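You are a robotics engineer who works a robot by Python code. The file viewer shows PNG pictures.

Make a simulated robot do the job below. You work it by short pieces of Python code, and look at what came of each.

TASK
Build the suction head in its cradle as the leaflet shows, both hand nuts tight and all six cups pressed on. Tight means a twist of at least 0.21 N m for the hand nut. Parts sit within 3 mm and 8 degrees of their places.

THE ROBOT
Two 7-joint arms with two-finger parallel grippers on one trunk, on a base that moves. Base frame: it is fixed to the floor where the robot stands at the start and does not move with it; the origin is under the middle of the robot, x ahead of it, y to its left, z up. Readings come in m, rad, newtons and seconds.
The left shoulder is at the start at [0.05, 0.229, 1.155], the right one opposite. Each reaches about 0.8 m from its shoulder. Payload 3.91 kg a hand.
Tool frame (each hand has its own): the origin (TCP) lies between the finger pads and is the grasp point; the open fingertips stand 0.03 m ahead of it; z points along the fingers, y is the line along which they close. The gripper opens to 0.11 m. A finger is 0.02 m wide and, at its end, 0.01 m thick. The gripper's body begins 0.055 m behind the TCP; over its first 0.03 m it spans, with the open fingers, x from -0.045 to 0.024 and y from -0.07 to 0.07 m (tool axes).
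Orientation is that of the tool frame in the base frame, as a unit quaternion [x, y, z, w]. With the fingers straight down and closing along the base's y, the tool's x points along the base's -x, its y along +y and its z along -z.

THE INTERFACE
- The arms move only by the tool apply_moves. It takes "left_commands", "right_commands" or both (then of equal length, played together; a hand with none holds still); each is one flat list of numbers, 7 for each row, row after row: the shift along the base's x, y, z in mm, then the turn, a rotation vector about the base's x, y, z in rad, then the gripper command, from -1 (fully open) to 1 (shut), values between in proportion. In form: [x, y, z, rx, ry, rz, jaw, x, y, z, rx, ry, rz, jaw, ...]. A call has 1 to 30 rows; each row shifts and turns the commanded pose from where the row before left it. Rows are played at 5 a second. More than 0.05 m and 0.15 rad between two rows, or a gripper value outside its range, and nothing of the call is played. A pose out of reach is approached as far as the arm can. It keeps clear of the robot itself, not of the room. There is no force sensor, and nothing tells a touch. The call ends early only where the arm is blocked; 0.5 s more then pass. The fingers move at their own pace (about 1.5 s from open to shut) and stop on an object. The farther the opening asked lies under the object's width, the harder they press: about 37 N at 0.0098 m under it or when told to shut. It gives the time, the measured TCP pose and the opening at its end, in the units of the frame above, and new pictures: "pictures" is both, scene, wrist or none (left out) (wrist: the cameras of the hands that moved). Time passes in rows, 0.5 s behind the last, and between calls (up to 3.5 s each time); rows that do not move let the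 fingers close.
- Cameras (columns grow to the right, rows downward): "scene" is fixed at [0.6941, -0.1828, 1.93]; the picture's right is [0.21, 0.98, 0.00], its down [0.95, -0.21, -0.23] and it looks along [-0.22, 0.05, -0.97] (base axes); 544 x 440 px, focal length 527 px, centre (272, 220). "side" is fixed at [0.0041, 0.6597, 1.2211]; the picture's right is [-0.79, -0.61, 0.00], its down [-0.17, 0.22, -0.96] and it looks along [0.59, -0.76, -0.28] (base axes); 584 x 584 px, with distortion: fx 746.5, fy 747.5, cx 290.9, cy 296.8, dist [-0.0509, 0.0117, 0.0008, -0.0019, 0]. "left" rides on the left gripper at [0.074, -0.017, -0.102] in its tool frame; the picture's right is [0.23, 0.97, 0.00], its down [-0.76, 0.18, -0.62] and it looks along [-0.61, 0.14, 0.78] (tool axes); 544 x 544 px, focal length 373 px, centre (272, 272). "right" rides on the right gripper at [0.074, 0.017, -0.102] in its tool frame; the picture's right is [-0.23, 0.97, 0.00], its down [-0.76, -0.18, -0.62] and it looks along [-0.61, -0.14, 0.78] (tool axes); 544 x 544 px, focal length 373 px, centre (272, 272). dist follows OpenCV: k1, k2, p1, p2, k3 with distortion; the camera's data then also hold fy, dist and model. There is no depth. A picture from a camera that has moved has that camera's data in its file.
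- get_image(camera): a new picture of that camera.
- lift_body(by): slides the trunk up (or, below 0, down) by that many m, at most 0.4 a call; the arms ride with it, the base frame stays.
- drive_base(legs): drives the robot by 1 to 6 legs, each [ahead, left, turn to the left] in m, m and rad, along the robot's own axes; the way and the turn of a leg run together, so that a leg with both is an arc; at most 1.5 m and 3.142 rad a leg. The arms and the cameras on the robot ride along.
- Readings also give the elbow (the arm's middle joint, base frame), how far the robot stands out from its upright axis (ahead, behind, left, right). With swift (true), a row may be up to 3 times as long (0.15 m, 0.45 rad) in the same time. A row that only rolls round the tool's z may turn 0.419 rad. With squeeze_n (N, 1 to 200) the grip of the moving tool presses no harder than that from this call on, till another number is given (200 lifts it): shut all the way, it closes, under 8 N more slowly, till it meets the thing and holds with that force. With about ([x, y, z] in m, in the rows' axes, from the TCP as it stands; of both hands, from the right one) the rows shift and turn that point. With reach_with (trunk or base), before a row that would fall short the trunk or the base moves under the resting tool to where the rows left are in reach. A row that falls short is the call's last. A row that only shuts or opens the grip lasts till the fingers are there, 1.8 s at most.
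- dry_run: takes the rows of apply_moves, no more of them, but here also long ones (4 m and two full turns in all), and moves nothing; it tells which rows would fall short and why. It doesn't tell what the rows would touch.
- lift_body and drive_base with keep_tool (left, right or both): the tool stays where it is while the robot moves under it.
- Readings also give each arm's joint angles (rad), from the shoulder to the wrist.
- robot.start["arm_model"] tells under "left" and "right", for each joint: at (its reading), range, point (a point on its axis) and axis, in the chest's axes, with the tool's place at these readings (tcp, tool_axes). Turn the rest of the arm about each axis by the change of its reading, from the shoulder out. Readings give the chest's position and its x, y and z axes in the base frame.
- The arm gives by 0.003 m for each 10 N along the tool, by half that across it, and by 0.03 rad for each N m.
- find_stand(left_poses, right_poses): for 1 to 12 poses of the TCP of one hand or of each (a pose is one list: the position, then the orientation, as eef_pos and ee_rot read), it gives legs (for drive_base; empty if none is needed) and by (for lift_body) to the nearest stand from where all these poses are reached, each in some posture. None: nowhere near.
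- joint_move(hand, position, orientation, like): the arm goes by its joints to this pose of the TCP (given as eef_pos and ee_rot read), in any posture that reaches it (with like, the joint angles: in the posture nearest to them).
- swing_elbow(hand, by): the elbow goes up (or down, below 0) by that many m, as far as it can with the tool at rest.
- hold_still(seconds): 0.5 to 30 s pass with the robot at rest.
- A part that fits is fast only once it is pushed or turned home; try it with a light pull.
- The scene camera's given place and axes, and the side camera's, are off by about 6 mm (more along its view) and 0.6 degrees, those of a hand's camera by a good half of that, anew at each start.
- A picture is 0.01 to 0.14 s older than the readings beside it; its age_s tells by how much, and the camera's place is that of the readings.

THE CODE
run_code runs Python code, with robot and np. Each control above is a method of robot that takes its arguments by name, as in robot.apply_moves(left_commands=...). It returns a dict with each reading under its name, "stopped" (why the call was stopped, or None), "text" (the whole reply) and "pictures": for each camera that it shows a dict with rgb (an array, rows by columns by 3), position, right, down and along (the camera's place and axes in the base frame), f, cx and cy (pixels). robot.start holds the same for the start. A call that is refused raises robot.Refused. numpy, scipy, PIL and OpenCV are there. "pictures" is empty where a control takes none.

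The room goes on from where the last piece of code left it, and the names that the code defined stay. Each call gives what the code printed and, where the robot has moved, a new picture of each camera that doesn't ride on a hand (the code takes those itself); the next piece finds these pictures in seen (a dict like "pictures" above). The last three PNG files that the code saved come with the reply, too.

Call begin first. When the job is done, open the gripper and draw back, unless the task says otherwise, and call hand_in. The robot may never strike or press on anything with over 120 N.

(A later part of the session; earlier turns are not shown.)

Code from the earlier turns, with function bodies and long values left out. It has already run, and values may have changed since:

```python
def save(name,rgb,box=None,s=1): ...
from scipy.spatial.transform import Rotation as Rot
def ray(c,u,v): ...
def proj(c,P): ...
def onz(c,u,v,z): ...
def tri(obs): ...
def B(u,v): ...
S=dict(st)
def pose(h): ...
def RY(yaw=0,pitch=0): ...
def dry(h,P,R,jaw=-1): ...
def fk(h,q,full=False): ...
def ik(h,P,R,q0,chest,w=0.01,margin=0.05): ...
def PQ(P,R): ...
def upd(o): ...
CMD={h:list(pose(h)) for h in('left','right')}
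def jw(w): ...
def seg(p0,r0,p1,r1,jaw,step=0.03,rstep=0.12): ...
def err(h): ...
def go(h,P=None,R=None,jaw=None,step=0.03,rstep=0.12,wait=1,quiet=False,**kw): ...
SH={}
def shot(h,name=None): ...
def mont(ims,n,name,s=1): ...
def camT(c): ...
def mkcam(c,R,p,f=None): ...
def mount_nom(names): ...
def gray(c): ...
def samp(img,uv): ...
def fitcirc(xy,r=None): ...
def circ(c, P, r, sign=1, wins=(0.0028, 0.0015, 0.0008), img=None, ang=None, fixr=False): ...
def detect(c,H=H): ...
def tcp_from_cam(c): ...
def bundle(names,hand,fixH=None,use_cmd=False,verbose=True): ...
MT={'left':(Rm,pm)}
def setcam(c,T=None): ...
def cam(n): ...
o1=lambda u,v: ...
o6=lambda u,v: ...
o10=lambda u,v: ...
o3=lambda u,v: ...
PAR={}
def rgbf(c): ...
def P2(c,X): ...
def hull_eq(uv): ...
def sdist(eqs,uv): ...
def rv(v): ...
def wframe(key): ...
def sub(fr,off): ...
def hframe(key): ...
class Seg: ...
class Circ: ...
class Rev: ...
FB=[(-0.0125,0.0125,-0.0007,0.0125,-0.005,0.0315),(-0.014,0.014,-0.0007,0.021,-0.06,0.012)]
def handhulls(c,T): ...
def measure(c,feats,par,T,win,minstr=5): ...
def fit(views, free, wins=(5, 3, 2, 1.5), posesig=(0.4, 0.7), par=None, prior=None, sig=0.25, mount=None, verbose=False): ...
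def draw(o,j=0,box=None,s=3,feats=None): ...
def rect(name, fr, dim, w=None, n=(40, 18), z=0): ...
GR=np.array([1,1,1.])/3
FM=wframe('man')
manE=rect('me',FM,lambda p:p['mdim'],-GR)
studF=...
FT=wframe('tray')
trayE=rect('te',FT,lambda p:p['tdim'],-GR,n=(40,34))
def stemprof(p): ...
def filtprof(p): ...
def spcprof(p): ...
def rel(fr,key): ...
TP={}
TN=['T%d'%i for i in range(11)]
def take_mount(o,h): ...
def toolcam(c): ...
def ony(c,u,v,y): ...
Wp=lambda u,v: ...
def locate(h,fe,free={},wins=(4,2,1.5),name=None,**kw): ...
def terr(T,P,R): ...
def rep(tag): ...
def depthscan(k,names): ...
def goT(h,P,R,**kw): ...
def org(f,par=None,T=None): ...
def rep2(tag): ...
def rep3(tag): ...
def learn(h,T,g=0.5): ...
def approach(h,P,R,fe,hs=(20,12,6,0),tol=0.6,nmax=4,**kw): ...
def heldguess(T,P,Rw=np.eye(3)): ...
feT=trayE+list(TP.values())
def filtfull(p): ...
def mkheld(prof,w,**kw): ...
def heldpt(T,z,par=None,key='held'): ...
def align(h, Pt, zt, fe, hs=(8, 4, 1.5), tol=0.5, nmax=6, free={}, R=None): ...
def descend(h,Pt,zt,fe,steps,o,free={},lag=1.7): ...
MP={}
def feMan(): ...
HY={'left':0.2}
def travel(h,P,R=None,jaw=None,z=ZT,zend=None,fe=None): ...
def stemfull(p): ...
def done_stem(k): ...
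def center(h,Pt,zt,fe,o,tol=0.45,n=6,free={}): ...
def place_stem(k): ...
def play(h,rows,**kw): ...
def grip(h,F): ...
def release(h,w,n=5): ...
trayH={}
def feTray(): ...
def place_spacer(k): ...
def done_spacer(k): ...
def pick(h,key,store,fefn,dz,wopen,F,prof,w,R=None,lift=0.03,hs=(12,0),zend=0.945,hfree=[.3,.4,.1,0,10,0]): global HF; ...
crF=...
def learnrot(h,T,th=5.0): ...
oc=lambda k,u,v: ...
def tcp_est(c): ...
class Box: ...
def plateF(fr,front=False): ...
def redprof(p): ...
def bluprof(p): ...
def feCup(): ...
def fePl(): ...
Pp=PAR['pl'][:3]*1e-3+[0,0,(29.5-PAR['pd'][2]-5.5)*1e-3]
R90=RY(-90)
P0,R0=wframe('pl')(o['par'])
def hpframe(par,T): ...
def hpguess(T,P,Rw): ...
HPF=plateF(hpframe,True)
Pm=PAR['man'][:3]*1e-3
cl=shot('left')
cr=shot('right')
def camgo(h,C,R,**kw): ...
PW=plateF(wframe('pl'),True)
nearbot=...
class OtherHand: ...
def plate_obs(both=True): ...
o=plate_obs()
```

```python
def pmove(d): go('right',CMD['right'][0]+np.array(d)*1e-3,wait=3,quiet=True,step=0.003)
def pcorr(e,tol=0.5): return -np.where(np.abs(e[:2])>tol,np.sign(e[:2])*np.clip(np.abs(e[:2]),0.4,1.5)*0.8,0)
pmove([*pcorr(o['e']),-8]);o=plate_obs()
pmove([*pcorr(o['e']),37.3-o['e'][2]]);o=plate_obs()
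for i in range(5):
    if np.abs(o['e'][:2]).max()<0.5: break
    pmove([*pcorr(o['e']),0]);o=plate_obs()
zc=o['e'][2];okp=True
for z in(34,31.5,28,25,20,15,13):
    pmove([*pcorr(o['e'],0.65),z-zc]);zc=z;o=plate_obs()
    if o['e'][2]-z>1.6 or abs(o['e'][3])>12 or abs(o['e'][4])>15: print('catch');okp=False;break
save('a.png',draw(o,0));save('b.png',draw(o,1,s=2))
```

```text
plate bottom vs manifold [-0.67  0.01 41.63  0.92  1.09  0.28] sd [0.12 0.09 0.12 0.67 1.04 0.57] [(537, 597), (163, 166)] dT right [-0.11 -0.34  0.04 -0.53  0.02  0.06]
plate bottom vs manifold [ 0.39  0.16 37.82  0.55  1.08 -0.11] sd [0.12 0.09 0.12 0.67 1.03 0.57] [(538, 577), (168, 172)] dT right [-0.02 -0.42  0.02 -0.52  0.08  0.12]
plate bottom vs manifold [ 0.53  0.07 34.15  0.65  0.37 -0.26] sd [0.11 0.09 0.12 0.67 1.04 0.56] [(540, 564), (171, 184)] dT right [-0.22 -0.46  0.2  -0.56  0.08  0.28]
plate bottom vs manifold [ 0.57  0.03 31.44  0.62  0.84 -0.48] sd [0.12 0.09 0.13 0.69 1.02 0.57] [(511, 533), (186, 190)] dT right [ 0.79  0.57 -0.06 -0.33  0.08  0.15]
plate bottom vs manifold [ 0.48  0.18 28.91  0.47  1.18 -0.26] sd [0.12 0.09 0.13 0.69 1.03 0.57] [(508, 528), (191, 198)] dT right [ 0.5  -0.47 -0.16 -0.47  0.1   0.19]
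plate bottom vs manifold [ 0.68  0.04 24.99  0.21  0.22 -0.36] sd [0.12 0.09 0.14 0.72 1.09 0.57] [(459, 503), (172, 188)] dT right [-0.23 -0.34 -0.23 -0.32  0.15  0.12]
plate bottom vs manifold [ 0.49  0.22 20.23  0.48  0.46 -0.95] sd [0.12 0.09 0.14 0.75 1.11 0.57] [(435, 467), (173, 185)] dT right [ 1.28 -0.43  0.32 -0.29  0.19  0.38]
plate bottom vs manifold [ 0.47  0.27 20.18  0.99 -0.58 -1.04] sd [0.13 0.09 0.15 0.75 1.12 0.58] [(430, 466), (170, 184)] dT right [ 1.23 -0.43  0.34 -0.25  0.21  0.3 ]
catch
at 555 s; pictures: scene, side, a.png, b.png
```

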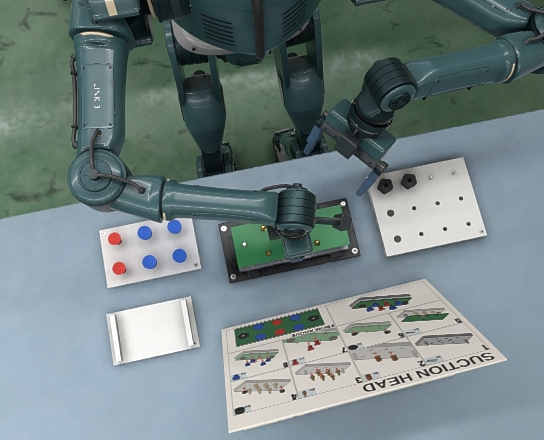

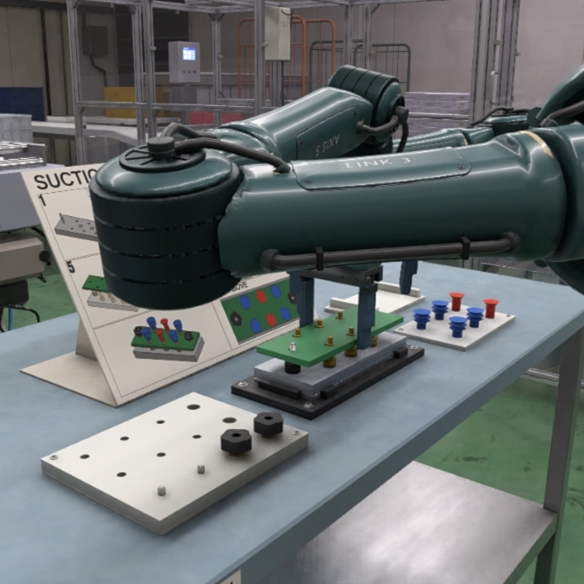

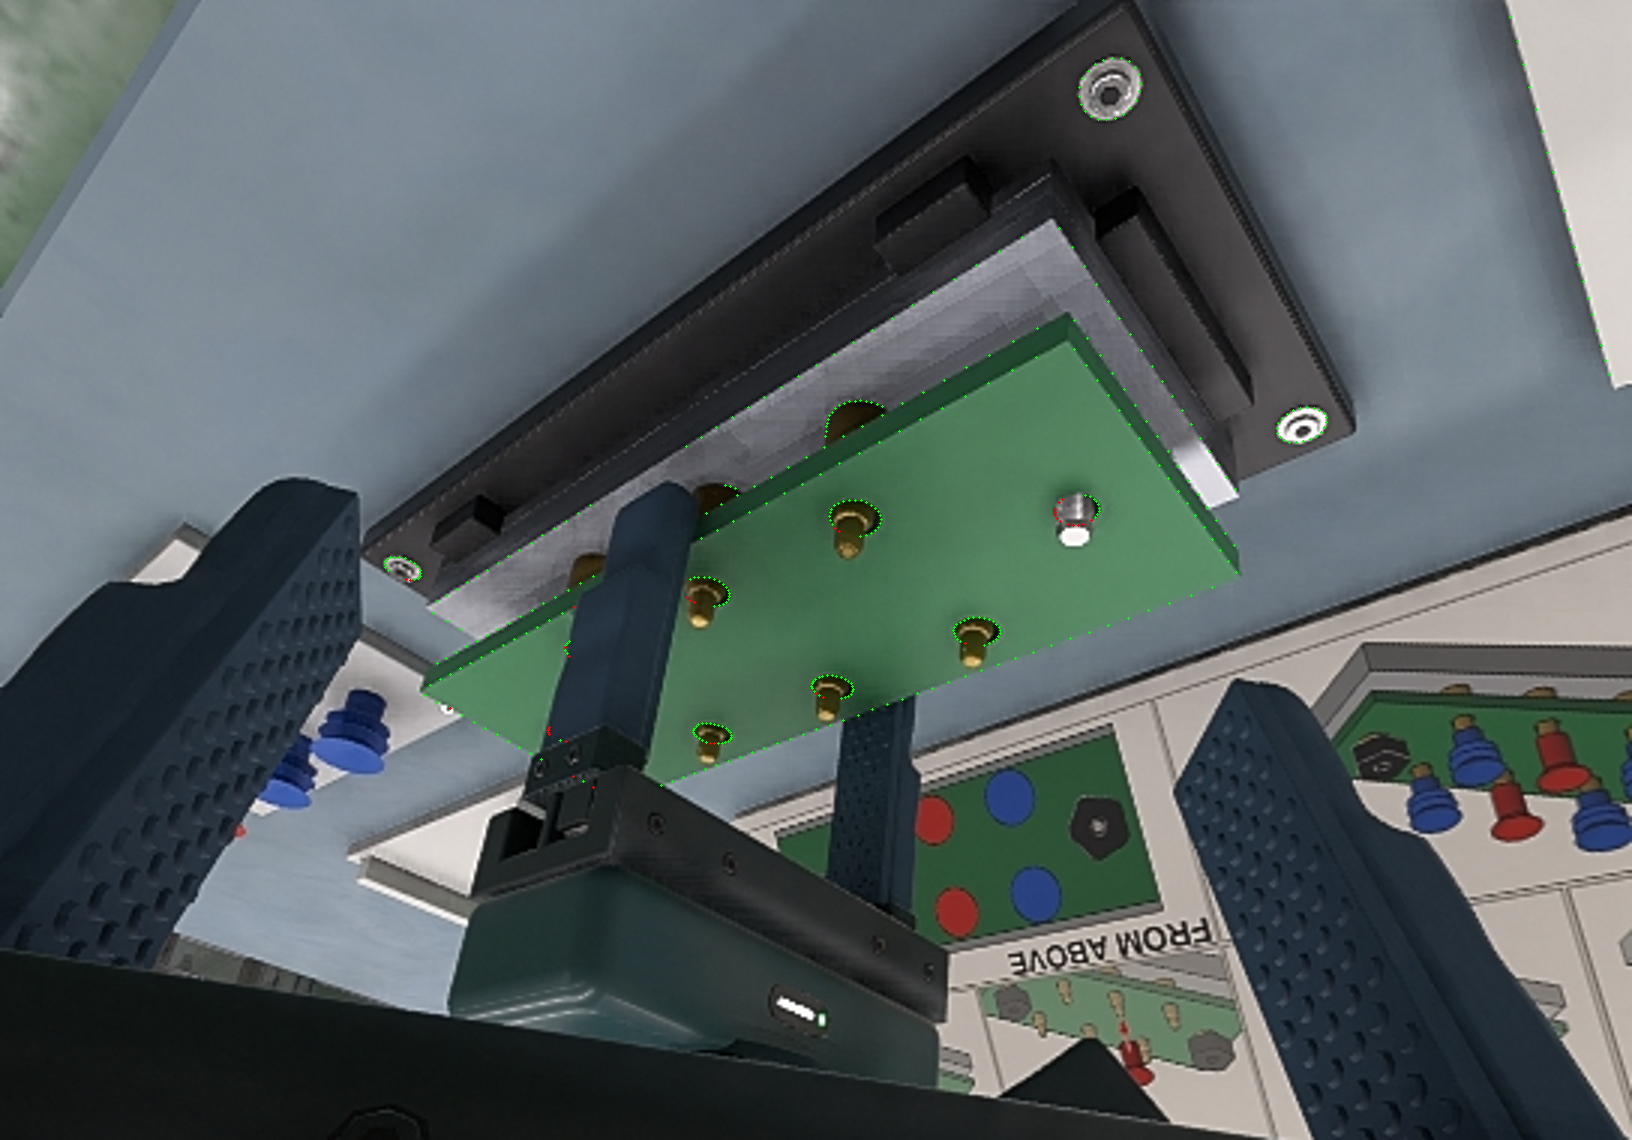

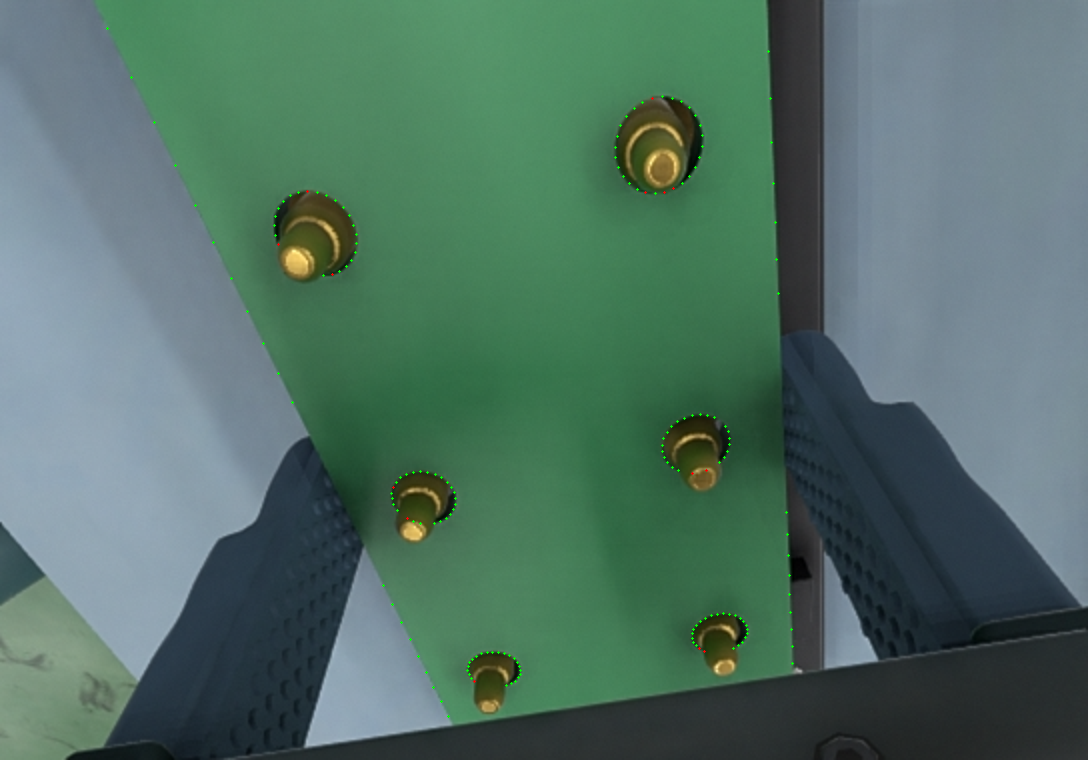

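```python
pmove([0,0,7]);o=plate_obs()
for i in range(4):
    if o['e'][0]<0.2: break
    pmove([-0.5,0,0]);o=plate_obs()
zc=o['e'][2];okp=True
for z in(19.5,17.5,15,13):
    pmove([*pcorr(o['e'],0.65),z-zc]);zc=z;o=plate_obs()
    if o['e'][2]-z>1.6 or abs(o['e'][3])>12 or abs(o['e'][4])>15: print('catch');okp=False;break
save('a.png',draw(o,0,s=2));save('b.png',draw(o,1,s=2))
```

```text
plate bottom vs manifold [-0.2   0.4  22.01  0.76  0.44 -0.69] sd [0.12 0.09 0.14 0.74 1.09 0.56] [(441, 476), (168, 186)] dT right [ 0.95 -0.28  0.47 -0.33  0.09 -0.14]
plate bottom vs manifold [-0.13  0.44 19.6   0.38 -0.03 -0.48] sd [0.12 0.09 0.14 0.76 1.12 0.56] [(420, 463), (168, 186)] dT right [ 0.63  0.09 -0.28 -0.25  0.15  0.01]
plate bottom vs manifold [ 0.51  0.49 17.25  0.45  1.75 -0.34] sd [0.13 0.09 0.15 0.82 1.21 0.6 ] [(405, 450), (144, 170)] dT right [-0.11 -0.55 -0.18 -0.27  0.09  0.06]
plate bottom vs manifold [ 0.4   0.27 14.4  -0.13 -0.42 -0.67] sd [0.12 0.09 0.15 0.77 1.22 0.59] [(406, 464), (141, 168)] dT right [-0.29 -0.27 -0.35 -0.23  0.18 -0.02]
plate bottom vs manifold [ 0.56  0.23 12.46 -0.62 -0.92 -0.86] sd [0.12 0.09 0.15 0.8  1.26 0.58] [(388, 448), (142, 155)] dT right [-0.14 -0.1  -0.25 -0.21  0.11  0.04]
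at 560 s; pictures: scene, side, a.png, b.png
```

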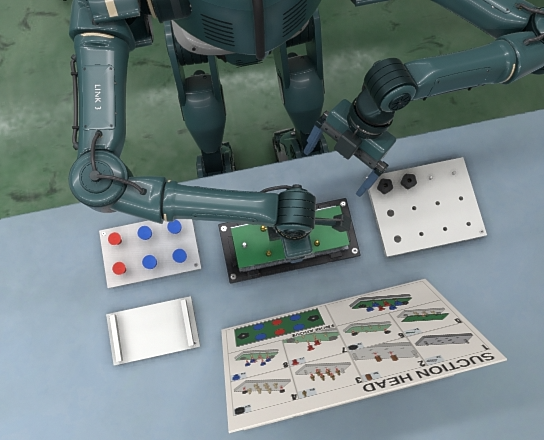

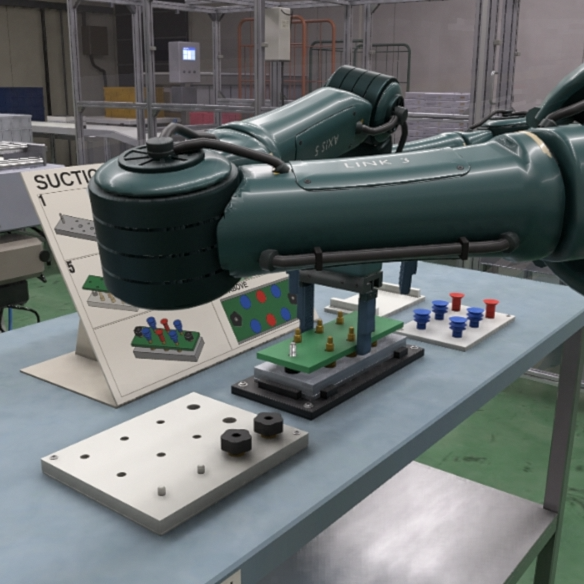

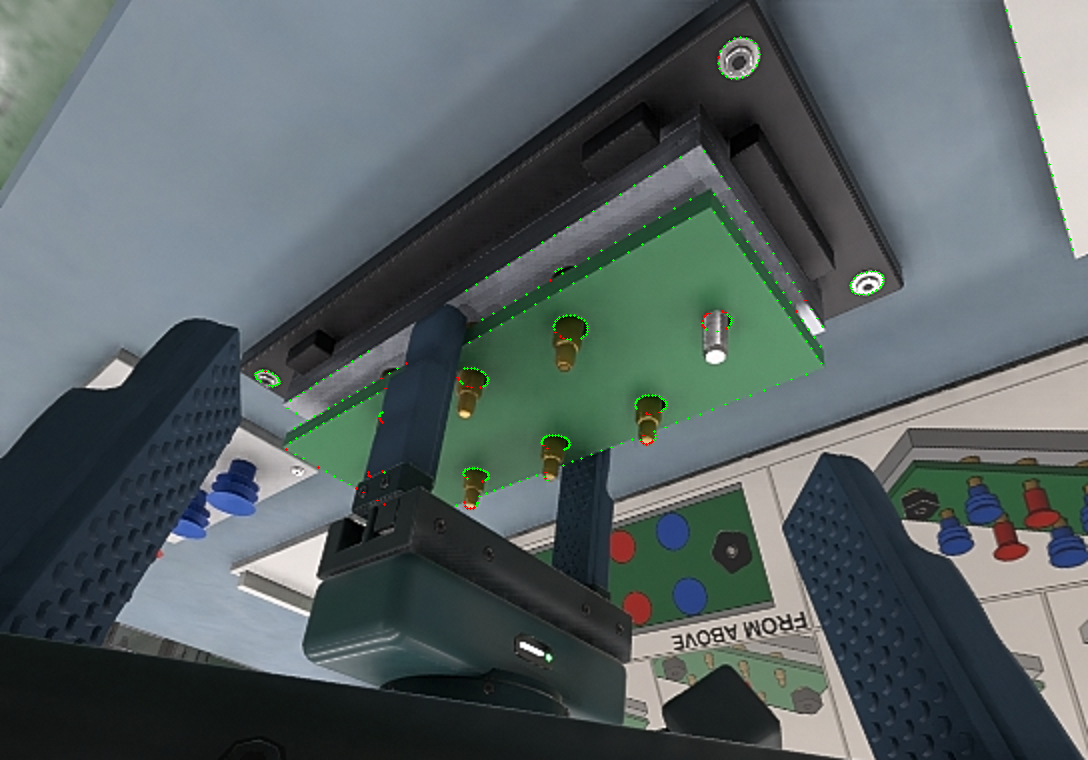

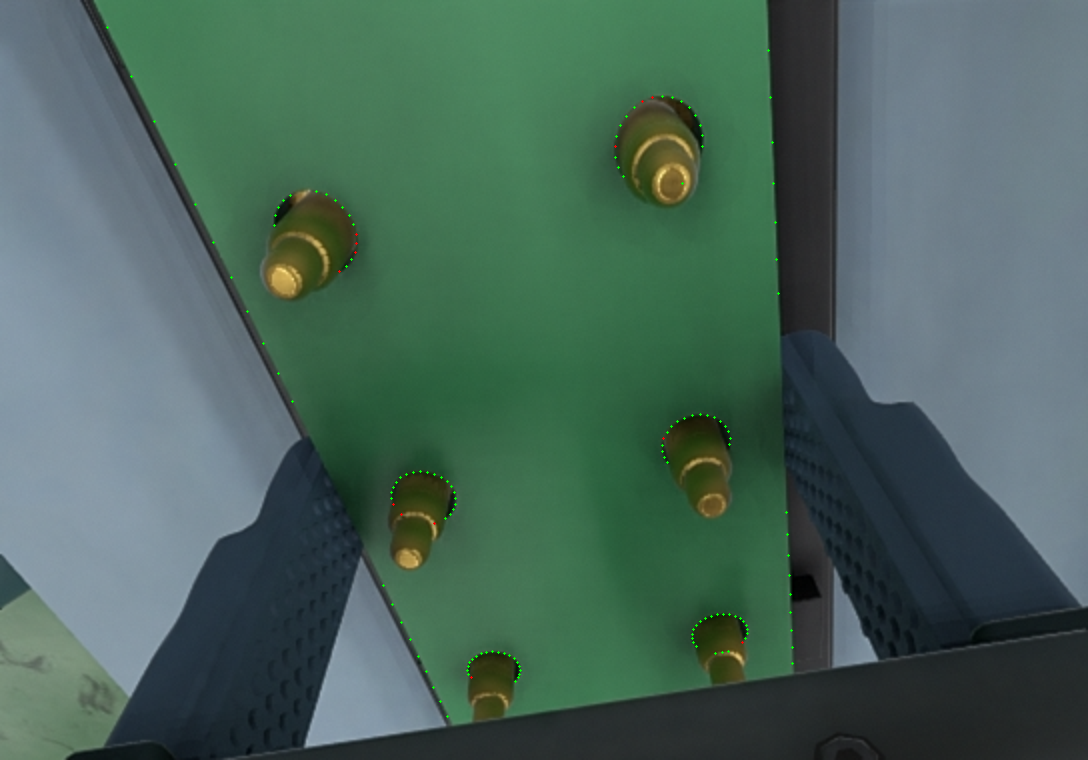

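```python
pmove([-0.7,0,0]);o=plate_obs()
pmove([0,0,-3]);o=plate_obs()
release('right',0.100,6)
go('right',CMD['right'][0]+[0,0,0.08],step=0.008,wait=1,quiet=True)
go('right',[0.47,-0.37,1.02],RY(0),quiet=True)
PAR['pl']=np.r_[PAR['man'][:3]+[0,0,20],0,0,0]
PW=plateF(wframe('pl'),False)
STEMS=['a0','a1','a2','b0','b1','b2']
for k in STEMS:
    MP[k].zr=(21.5,99);MP[k].front=False;MP[k].ign=('plate',);MP[k].prof=lambda p:[(p['stem'][2],20)]+stemprof(p)[3:];MP[k].w=np.array([-1.,0.9,0.4])
for k in('L','R'):
    studF[k].zr=(21.5,99);studF[k].ign=('plate',);studF[k].prof=lambda p:[(p['stud'][1],20),(p['stud'][1],p['stud'][2]-p['stud'][3]),(p['stud'][1]-p['stud'][3],p['stud'][2])]
for k in('f0','f1','PL','PR'): del MP[k]
mbox=Box('manbox',FM,lambda p:(45,110,-20,0))
for f in manE+PW+list(MP.values())+list(studF.values()): f.ign=tuple(getattr(f,'ign',()))+('manbox',)
for f in PW:
    if f.name.startswith('ph'): f.wt=0.3
def feMan(): return PW+manE+[mbox]+crF+list(studF.values())+list(MP.values())
vs=[shot('left')]
for P,R in(([0.50,-0.10,1.0],RY(0)),([0.55,-0.10,0.995],RY(0,-15)),([0.51,-0.08,1.01],RY(70)),([0.46,-0.10,0.97],RY(0,25))):
    go('left',P,R,wait=2,quiet=True,jaw=-1);vs.append(shot('left'))
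free={'m'+k:[.6,.6,.1,0,0,0] for k in STEMS};free['man']=[1,1,0,0,0,4];free['pl']=[1,1,1,5,5,5]
o=fit([(v,feMan()) for v in vs],free,verbose=True);PAR.update({k:o['par'][k] for k in free})
save('a.png',draw(o,1));save('b.png',draw(o,4))
```

```text
plate bottom vs manifold [-0.38  0.51 12.93 -0.03  0.74 -0.57] sd [0.12 0.09 0.15 0.8  1.27 0.58] [(393, 455), (125, 162)] dT right [-0.19 -0.43  0.32 -0.15  0.08 -0.16]
plate bottom vs manifold [-0.24  0.44 11.98  0.37 -0.67 -0.4 ] sd [0.12 0.09 0.15 0.78 1.25 0.58] [(393, 451), (130, 152)] dT right [ 0.18  0.05 -0.25 -0.13  0.05 -0.17]
opened 0.0997
ma0 [-25.13 -48.31   0.12   0.     0.     0.  ] sd [0.06 0.07 0.08 0.   0.   0.  ]
ma1 [-25.     0.11   0.13   0.     0.     0.  ] sd [0.06 0.07 0.07 0.   0.   0.  ]
ma2 [-24.71  47.65   0.07   0.     0.     0.  ] sd [0.05 0.07 0.07 0.   0.   0.  ]
mb0 [ 24.83 -47.45   0.16   0.     0.     0.  ] sd [0.08 0.07 0.09 0.   0.   0.  ]
mb1 [25.19 -0.35  0.13  0.    0.    0.  ] sd [0.06 0.07 0.08 0.   0.   0.  ]
mb2 [24.92 47.69  0.08  0.    0.    0.  ] sd [0.06 0.07 0.08 0.   0.   0.  ]
man [514.44 -95.74 882.31   0.     0.    -0.44] sd [0.04 0.06 0.   0.   0.   0.37]
pl [514.31 -95.37 902.17  -0.39  -0.18  -0.82] sd [0.04 0.05 0.05 0.5  0.92 0.4 ]
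0 (439, 485) 0.139 [-0.31 -0.11  0.16 -0.19 -0.12  0.5 ]
1 (335, 377) 0.181 [-0.32  0.7   0.77  0.47  0.14 -0.02]
2 (280, 355) 0.206 [-0.64  0.46  0.07  0.02  0.44 -0.24]
3 (247, 293) 0.199 [ 1.59  0.13 -0.57 -0.2  -0.48  0.05]
4 (340, 374) 0.151 [ 0.89  0.4   0.36  0.05 -0.32  0.24]
at 578 s; pictures: scene, side, a.png, b.png
```

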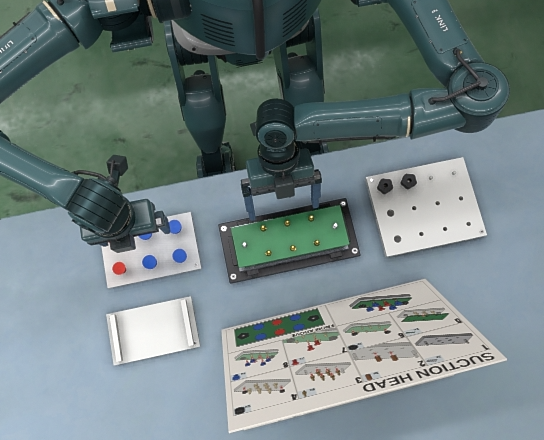

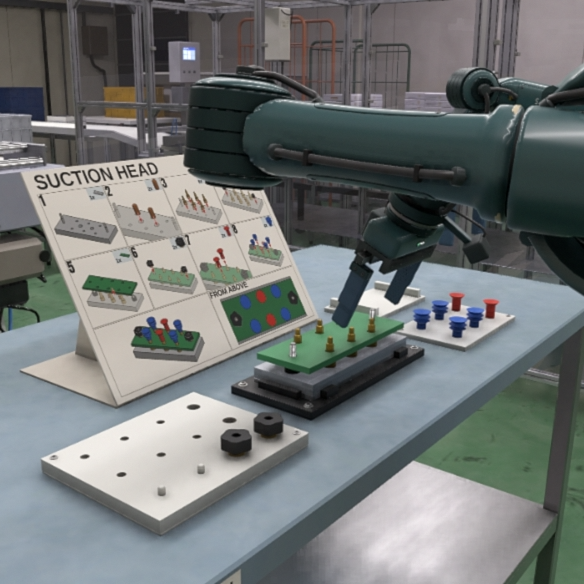

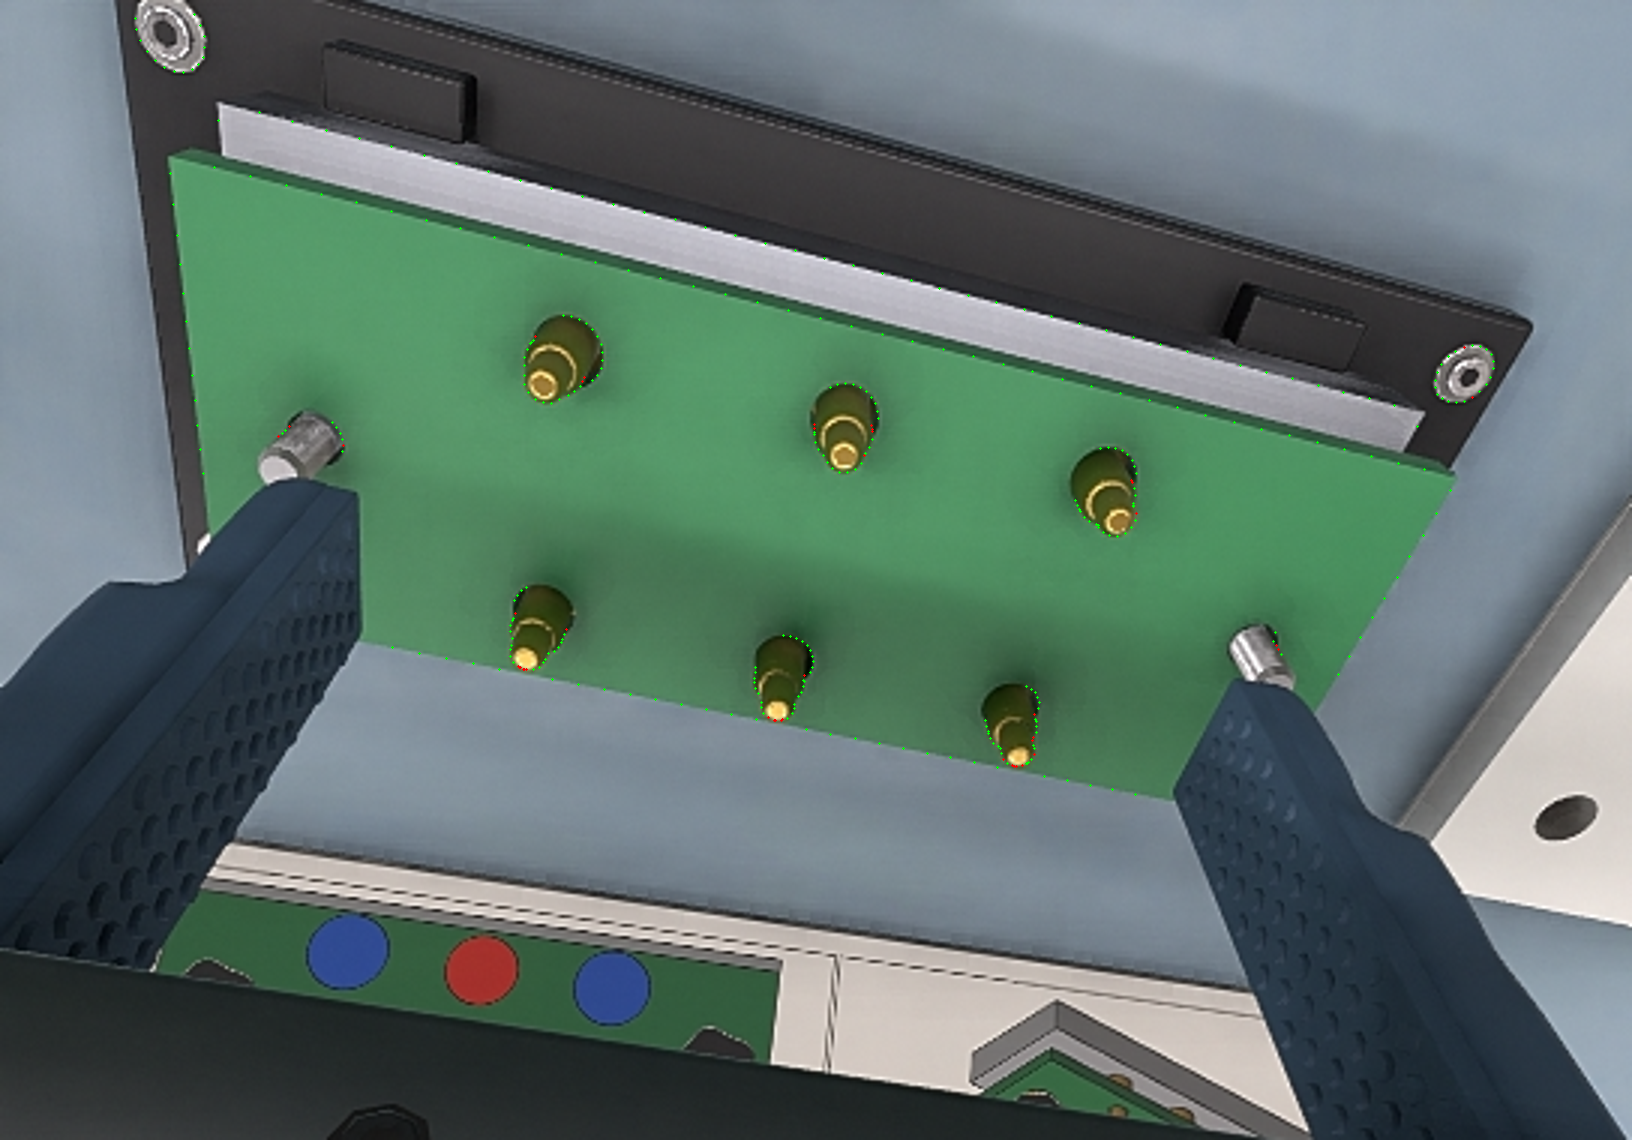

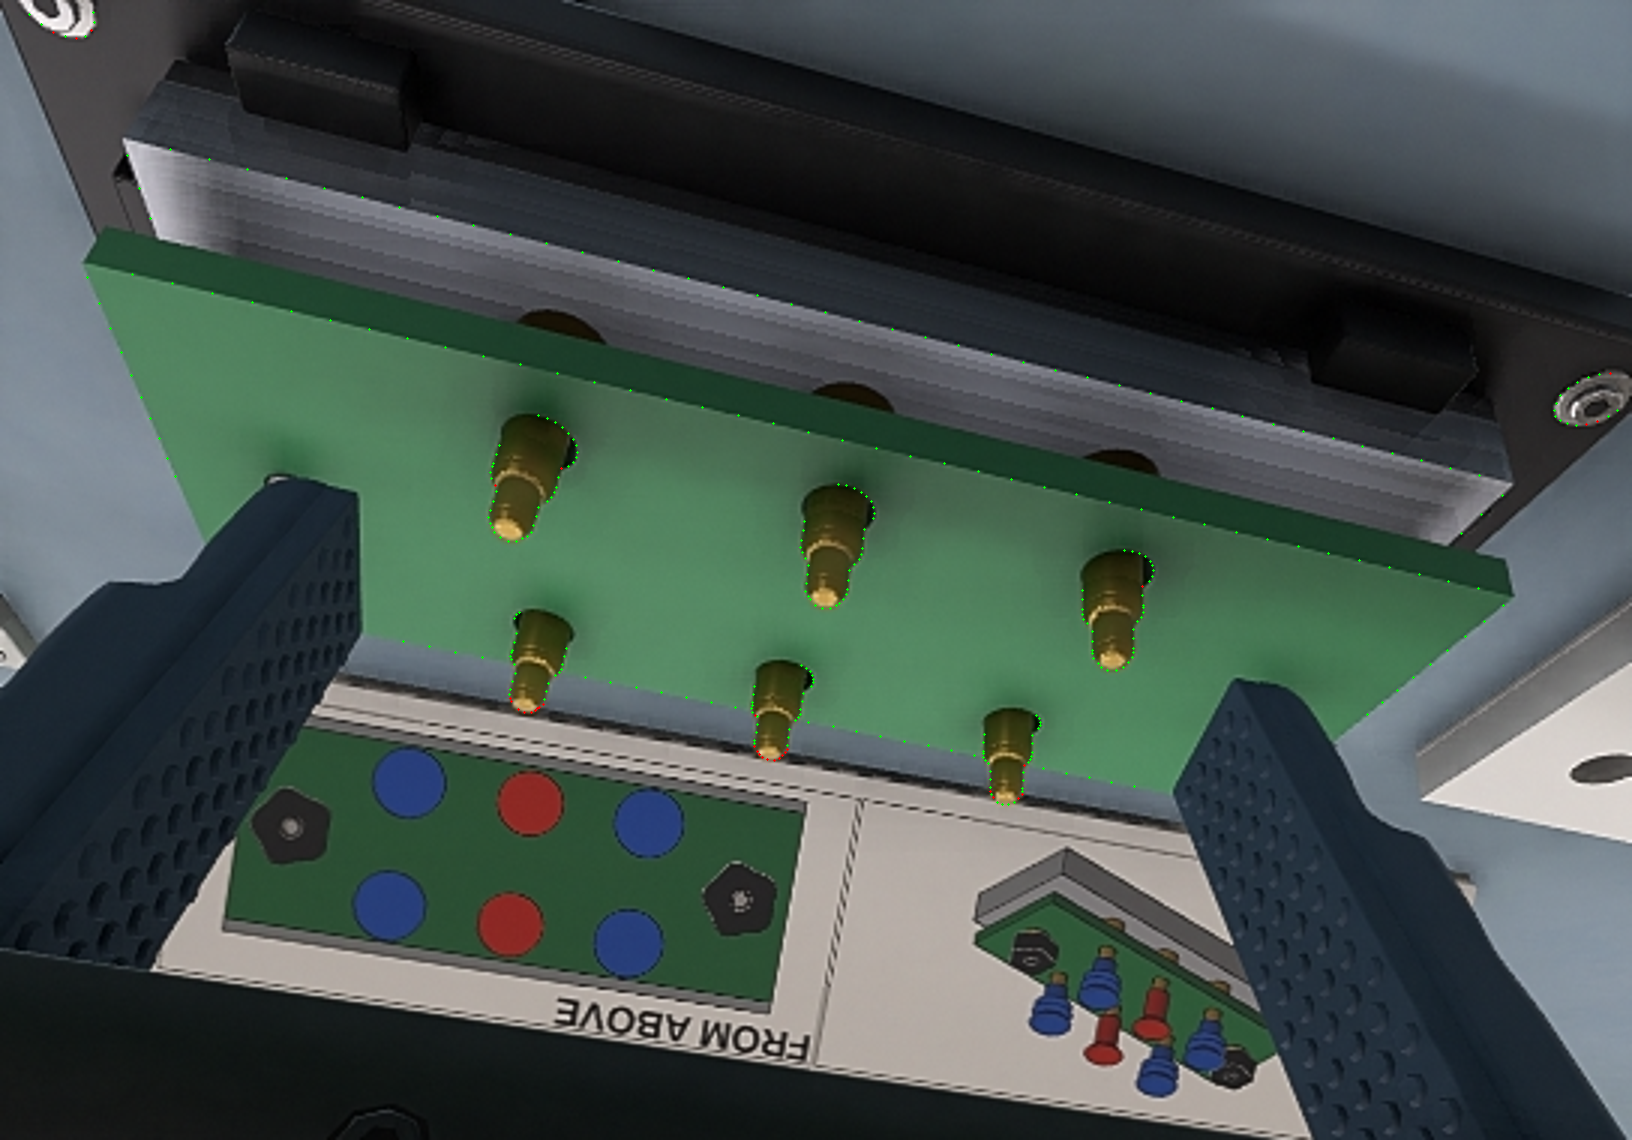

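```python
PAR['nut']=np.array([16.8,1.3,0.2,6.,20.,5.0])  # R0, A5, A10, z0, z1, bore
def nutr(p,a): n=p['nut'];return n[0]+n[1]*np.cos(5*a)+n[2]*np.cos(10*a)
class Lobed:
    solid=True
    def __init__(s,name,fr,w=None,use=True,wt=1): s.name=name;s.fr=fr;s.w=w;s.use=use;s.wt=wt
    def pts(s,sp,par,T):
        o,R=s.fr(par,T);a=sp[:,1];r=nutr(par,a);z=par['nut'][3]+sp[:,0]*(par['nut'][4]-par['nut'][3])
        return o+(np.stack([r*np.cos(a),r*np.sin(a),z],1)*1e-3)@R.T
    def hulls(s,c,par,T):
        o,R=s.fr(par,T)
        if (o-c['position'])@c['along']<0.05: return []
        a=np.linspace(0,2*np.pi,81);lo=P2(c,s.pts(np.stack([a*0,a],1),par,T));hi=P2(c,s.pts(np.stack([a*0+1,a],1),par,T))
        E=[]
        for k in range(20):
            ii=np.arange(4*k,4*k+5);jj=(4*k+42)%80
            E.append(hull_eq(np.r_[lo[ii],hi[ii],[lo[:80].mean(0)*.8+lo[jj]*.2,hi[:80].mean(0)*.8+hi[jj]*.2]]))
        return E
    def gen(s,c,par,T):
        E=s.hulls(c,par,T)
        if not E: return np.zeros((0,2)),np.zeros((0,2)),np.zeros((0,2))
        a=np.linspace(0,2*np.pi,80,endpoint=False);sp=np.r_[np.stack([a*0,a],1),np.stack([a*0+1,a],1)]
        uv=P2(c,s.pts(sp,par,T));t=P2(c,s.pts(sp+[0,1e-3],par,T))-uv;t/=np.linalg.norm(t,axis=1)[:,None];n=np.stack([-t[:,1],t[:,0]],1)
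        cen=np.repeat([uv[:80].mean(0),uv[80:].mean(0)],80,0);n*=np.sign(((uv-cen)*n).sum(1))[:,None]
        ok=(sdist(E,uv)>-0.25)&(sdist(E,uv+1.5*n)>1.0)
        return sp[ok],uv[ok],n[ok]
c6=cam('T6')
for nm,cen,tip in(('N0',(333,377),(232,356)),('N1',(637,447),(545,428))):
    a=onz(c6,cen[0]/3-.33,cen[1]/3-.33,0.8865);b_=onz(c6,tip[0]/3-.33,tip[1]/3-.33,0.8865);ang=np.arctan2(*(b_-a)[1::-1]);print(nm,a,np.linalg.norm(b_-a),np.degrees(ang))
    PAR[nm][5]=(((ang+np.pi/5)%(2*np.pi/5))-np.pi/5)*1000
TPold=feT
NF={k:Lobed(k,rel(FT,k),GR) for k in('N0','N1')}
def bore(name,fr):
    f=Circ(name+'b',sub(fr,lambda p:(0,0,p['nut'][4])),lambda p:p['nut'][5],GR,wt=1);f.ign=(name,);return f
NB={k:bore(k,rel(FT,k)) for k in NF}
fe=[f for f in feT if f.name not in('N0','N1')]+list(NF.values())+list(NB.values())
free={'nut':[1,1,.5,3,3,1],'N0':[1,1,0,0,0,100],'N1':[1,1,0,0,0,100]}
o=fit([(SH[n],fe) for n in TN],free,wins=(5,4,3,2,1.5),verbose=True);PAR.update({k:o['par'][k] for k in free})
mont([draw(o,6,box=(50,60,290,200),s=4),draw(o,4,box=(180,0,420,140),s=4),draw(o,0,box=(300,0,540,140),s=4),draw(o,3,box=(80,0,320,140),s=4)],2,'a.png')
a=np.radians(np.arange(0,360,.25));X=np.stack([np.cos(a),np.sin(a)],1)*nutr(PAR,a)[:,None]
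for d in range(0,40,4):
    u=np.array([np.cos(np.radians(d)),np.sin(np.radians(d))]);s_=X@u;print(d,'width %.2f mid %.2f'%(s_.max()-s_.min(),(s_.max()+s_.min())/2))
```

```text
N0 [0.4485 0.12   0.8865] 0.015624438046664088 -88.93121542529207
N1 [0.4487 0.1694 0.8865] 0.015303557329345265 -88.89500296446178
nut [14.76  1.14  0.    6.22 18.77  4.55] sd [0.01 0.01 0.01 0.06 0.04 0.02]
N0 [ -55.    -75.01    0.      0.      0.   -314.31] sd [0.02 0.02 0.   0.   0.   2.51]
N1 [ -55.01  -24.99    0.      0.      0.   -313.53] sd [0.01 0.01 0.   0.   0.   2.05]
0 (646, 665) 0.126 [-0.32 -0.38 -0.2  -0.51  0.24 -1.11]
1 (788, 828) 0.128 [-0.14  0.7  -0.25 -0.23 -0.33 -0.43]
2 (774, 835) 0.144 [ 0.23  0.04 -0.    0.06  0.44 -0.91]
3 (853, 872) 0.12 [ 0.21  0.01  0.4   0.59 -0.18 -0.03]
4 (776, 825) 0.129 [ 0.08 -0.84  0.04 -0.51 -0.64 -0.2 ]
5 (560, 607) 0.134 [ 0.01  0.32 -0.3   0.03  0.17  0.91]
6 (928, 971) 0.136 [0.21 0.42 0.12 0.1  0.2  0.97]
7 (777, 810) 0.111 [-0.53  0.32  0.17  0.12  0.33 -0.39]
8 (790, 825) 0.136 [ 0.05  0.06 -0.3  -0.08  0.47  0.24]
9 (858, 872) 0.129 [-0.02  0.06 -0.27 -0.67  0.71  0.3 ]
10 (954, 964) 0.14 [ 0.38  0.22  0.49  1.02 -0.03  0.29]
0 width 29.96 mid 0.92
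4 width 30.29 mid 0.73
8 width 30.54 mid 0.53
12 width 30.72 mid 0.32
16 width 30.81 mid 0.11
20 width 30.81 mid -0.11
24 width 30.72 mid -0.32
28 width 30.54 mid -0.53
32 width 30.29 mid -0.73
36 width 29.96 mid -0.92
at 578 s; pictures: a.png
```

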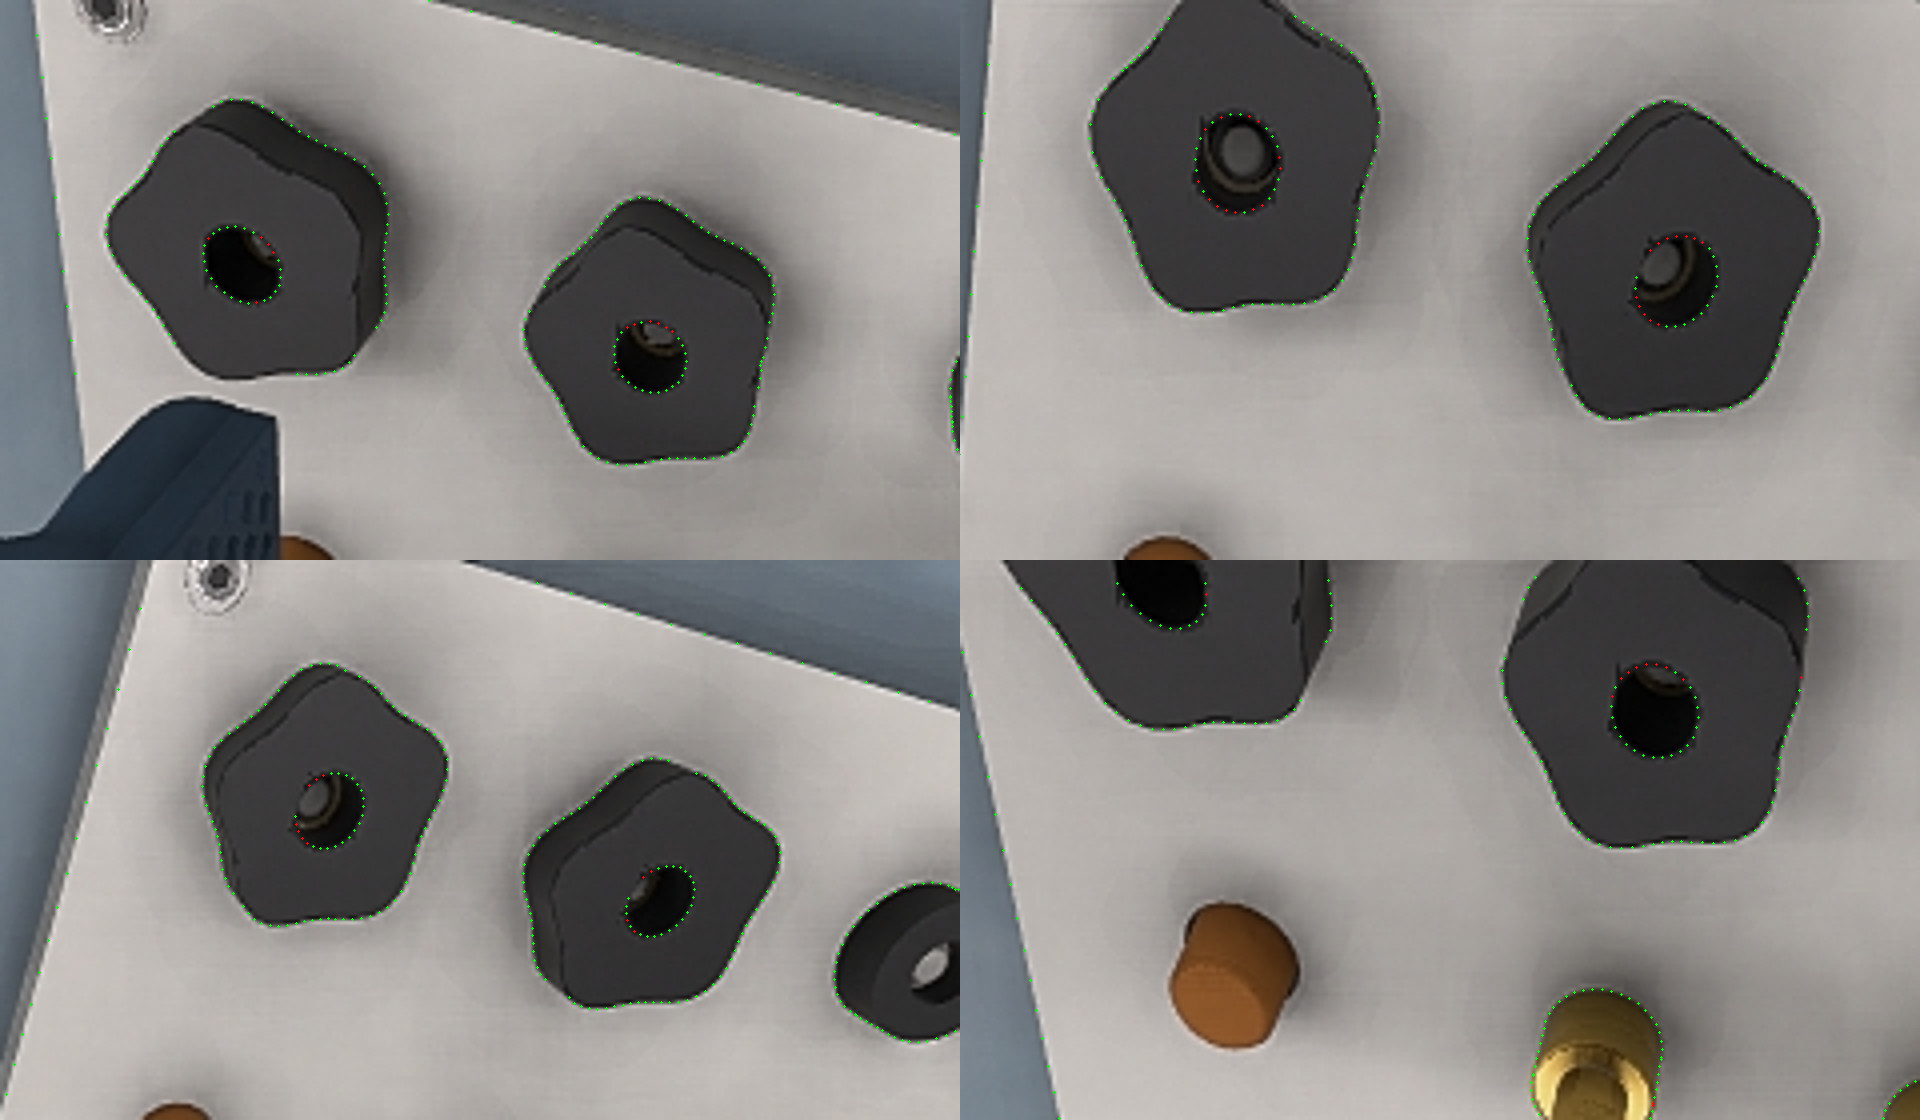

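```python
def nutset(name,fr,front=False,w=GR):
    k=Lobed(name,fr,w);b=bore(name,fr);b.wt=0.5;hub=Rev(name+'h',fr,[(9,0),(9,6.2)],use=False)
    k.ign=(name+'h','plate','manbox');b.ign=(name,name+'h','plate','manbox')
    if front: k.front=b.front=True
    return [k,b,hub]
NS={k:nutset(k,rel(FT,k)) for k in('N0','N1')}
TP.clear()
def feTray(): return trayE+list(trayH.values())+sum(NS.values(),[])
def pick_nut(k):
    global HN
    P0,R0=rel(FT,k)(PAR);P=P0+[0,-0.0011,0.0335]
    travel('left',P,jaw=jw(0.039),zend=0.945,fe=feTray())
    approach('left',P,RY(0),feTray(),hs=(20,10,0))
    grip('left',30)
    o=locate('left',feTray(),{k:[.6,.6,.05,0,0,40]});i1=draw(o,box=(170,110,370,330),s=4);print('in tray',o['par'][k].round(2))
    P0,R0=rel(FT,k)(o['par']);PAR['held']=heldguess(o['T'][0],P0,R0);print('guess',PAR['held'].round(2))
    del NS[k]
    go('left',CMD['left'][0]+[0,0,0.02],step=0.004,wait=2,quiet=True)
    HN=nutset('held',hframe('held'),True)
    o=locate('left',feTray()+HN,{'held':[.3,.3,.1,4,2,30]},wins=(3,2,1.5));print('held',o['par']['held'].round(2),o['sd']['held'].round(2),'width',S['left_gripper_width'])
    PAR['held']=o['par']['held']
    return o,[i1,draw(o,box=(170,110,370,330),s=4)]
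go('left',[0.47,-0.05,1.0],RY(0),quiet=True)
o,ims=pick_nut('N0')
mont(ims,2,'a.png');save('b.png',robot.get_image(camera='side')['pictures']['side']['rgb'],(200,350,340,460),7)
```

```text
travel bias [-1.51  0.16  1.04] [0. 0. 0.] (356, 371) [-0.3  0.2  0.2  0.6 -0.3 -0.1]
 dz 20 err [-0.42 -0.14 -0.03] [-0.5 -2.7  0.1] (271, 286)
 dz 10 err [-0.45 -0.18 -0.52] [-0.8 -2.4 -0.1] (247, 262)
 dz 0 err [-0.46 -0.3  -0.46] [-0.8 -2.3 -0.3] (227, 242)
width 0.0301
in tray [ -54.91  -75.87   -0.01    0.      0.   -303.84]
guess [   0.45    0.18  -33.09   -0.76    1.99 -304.15]
held [   0.41    0.16  -33.09   -0.76    1.99 -305.34] [0.06 0.06 0.09 3.79 1.98 6.55] width 0.0301
at 588 s; pictures: scene, side, a.png, b.png
```

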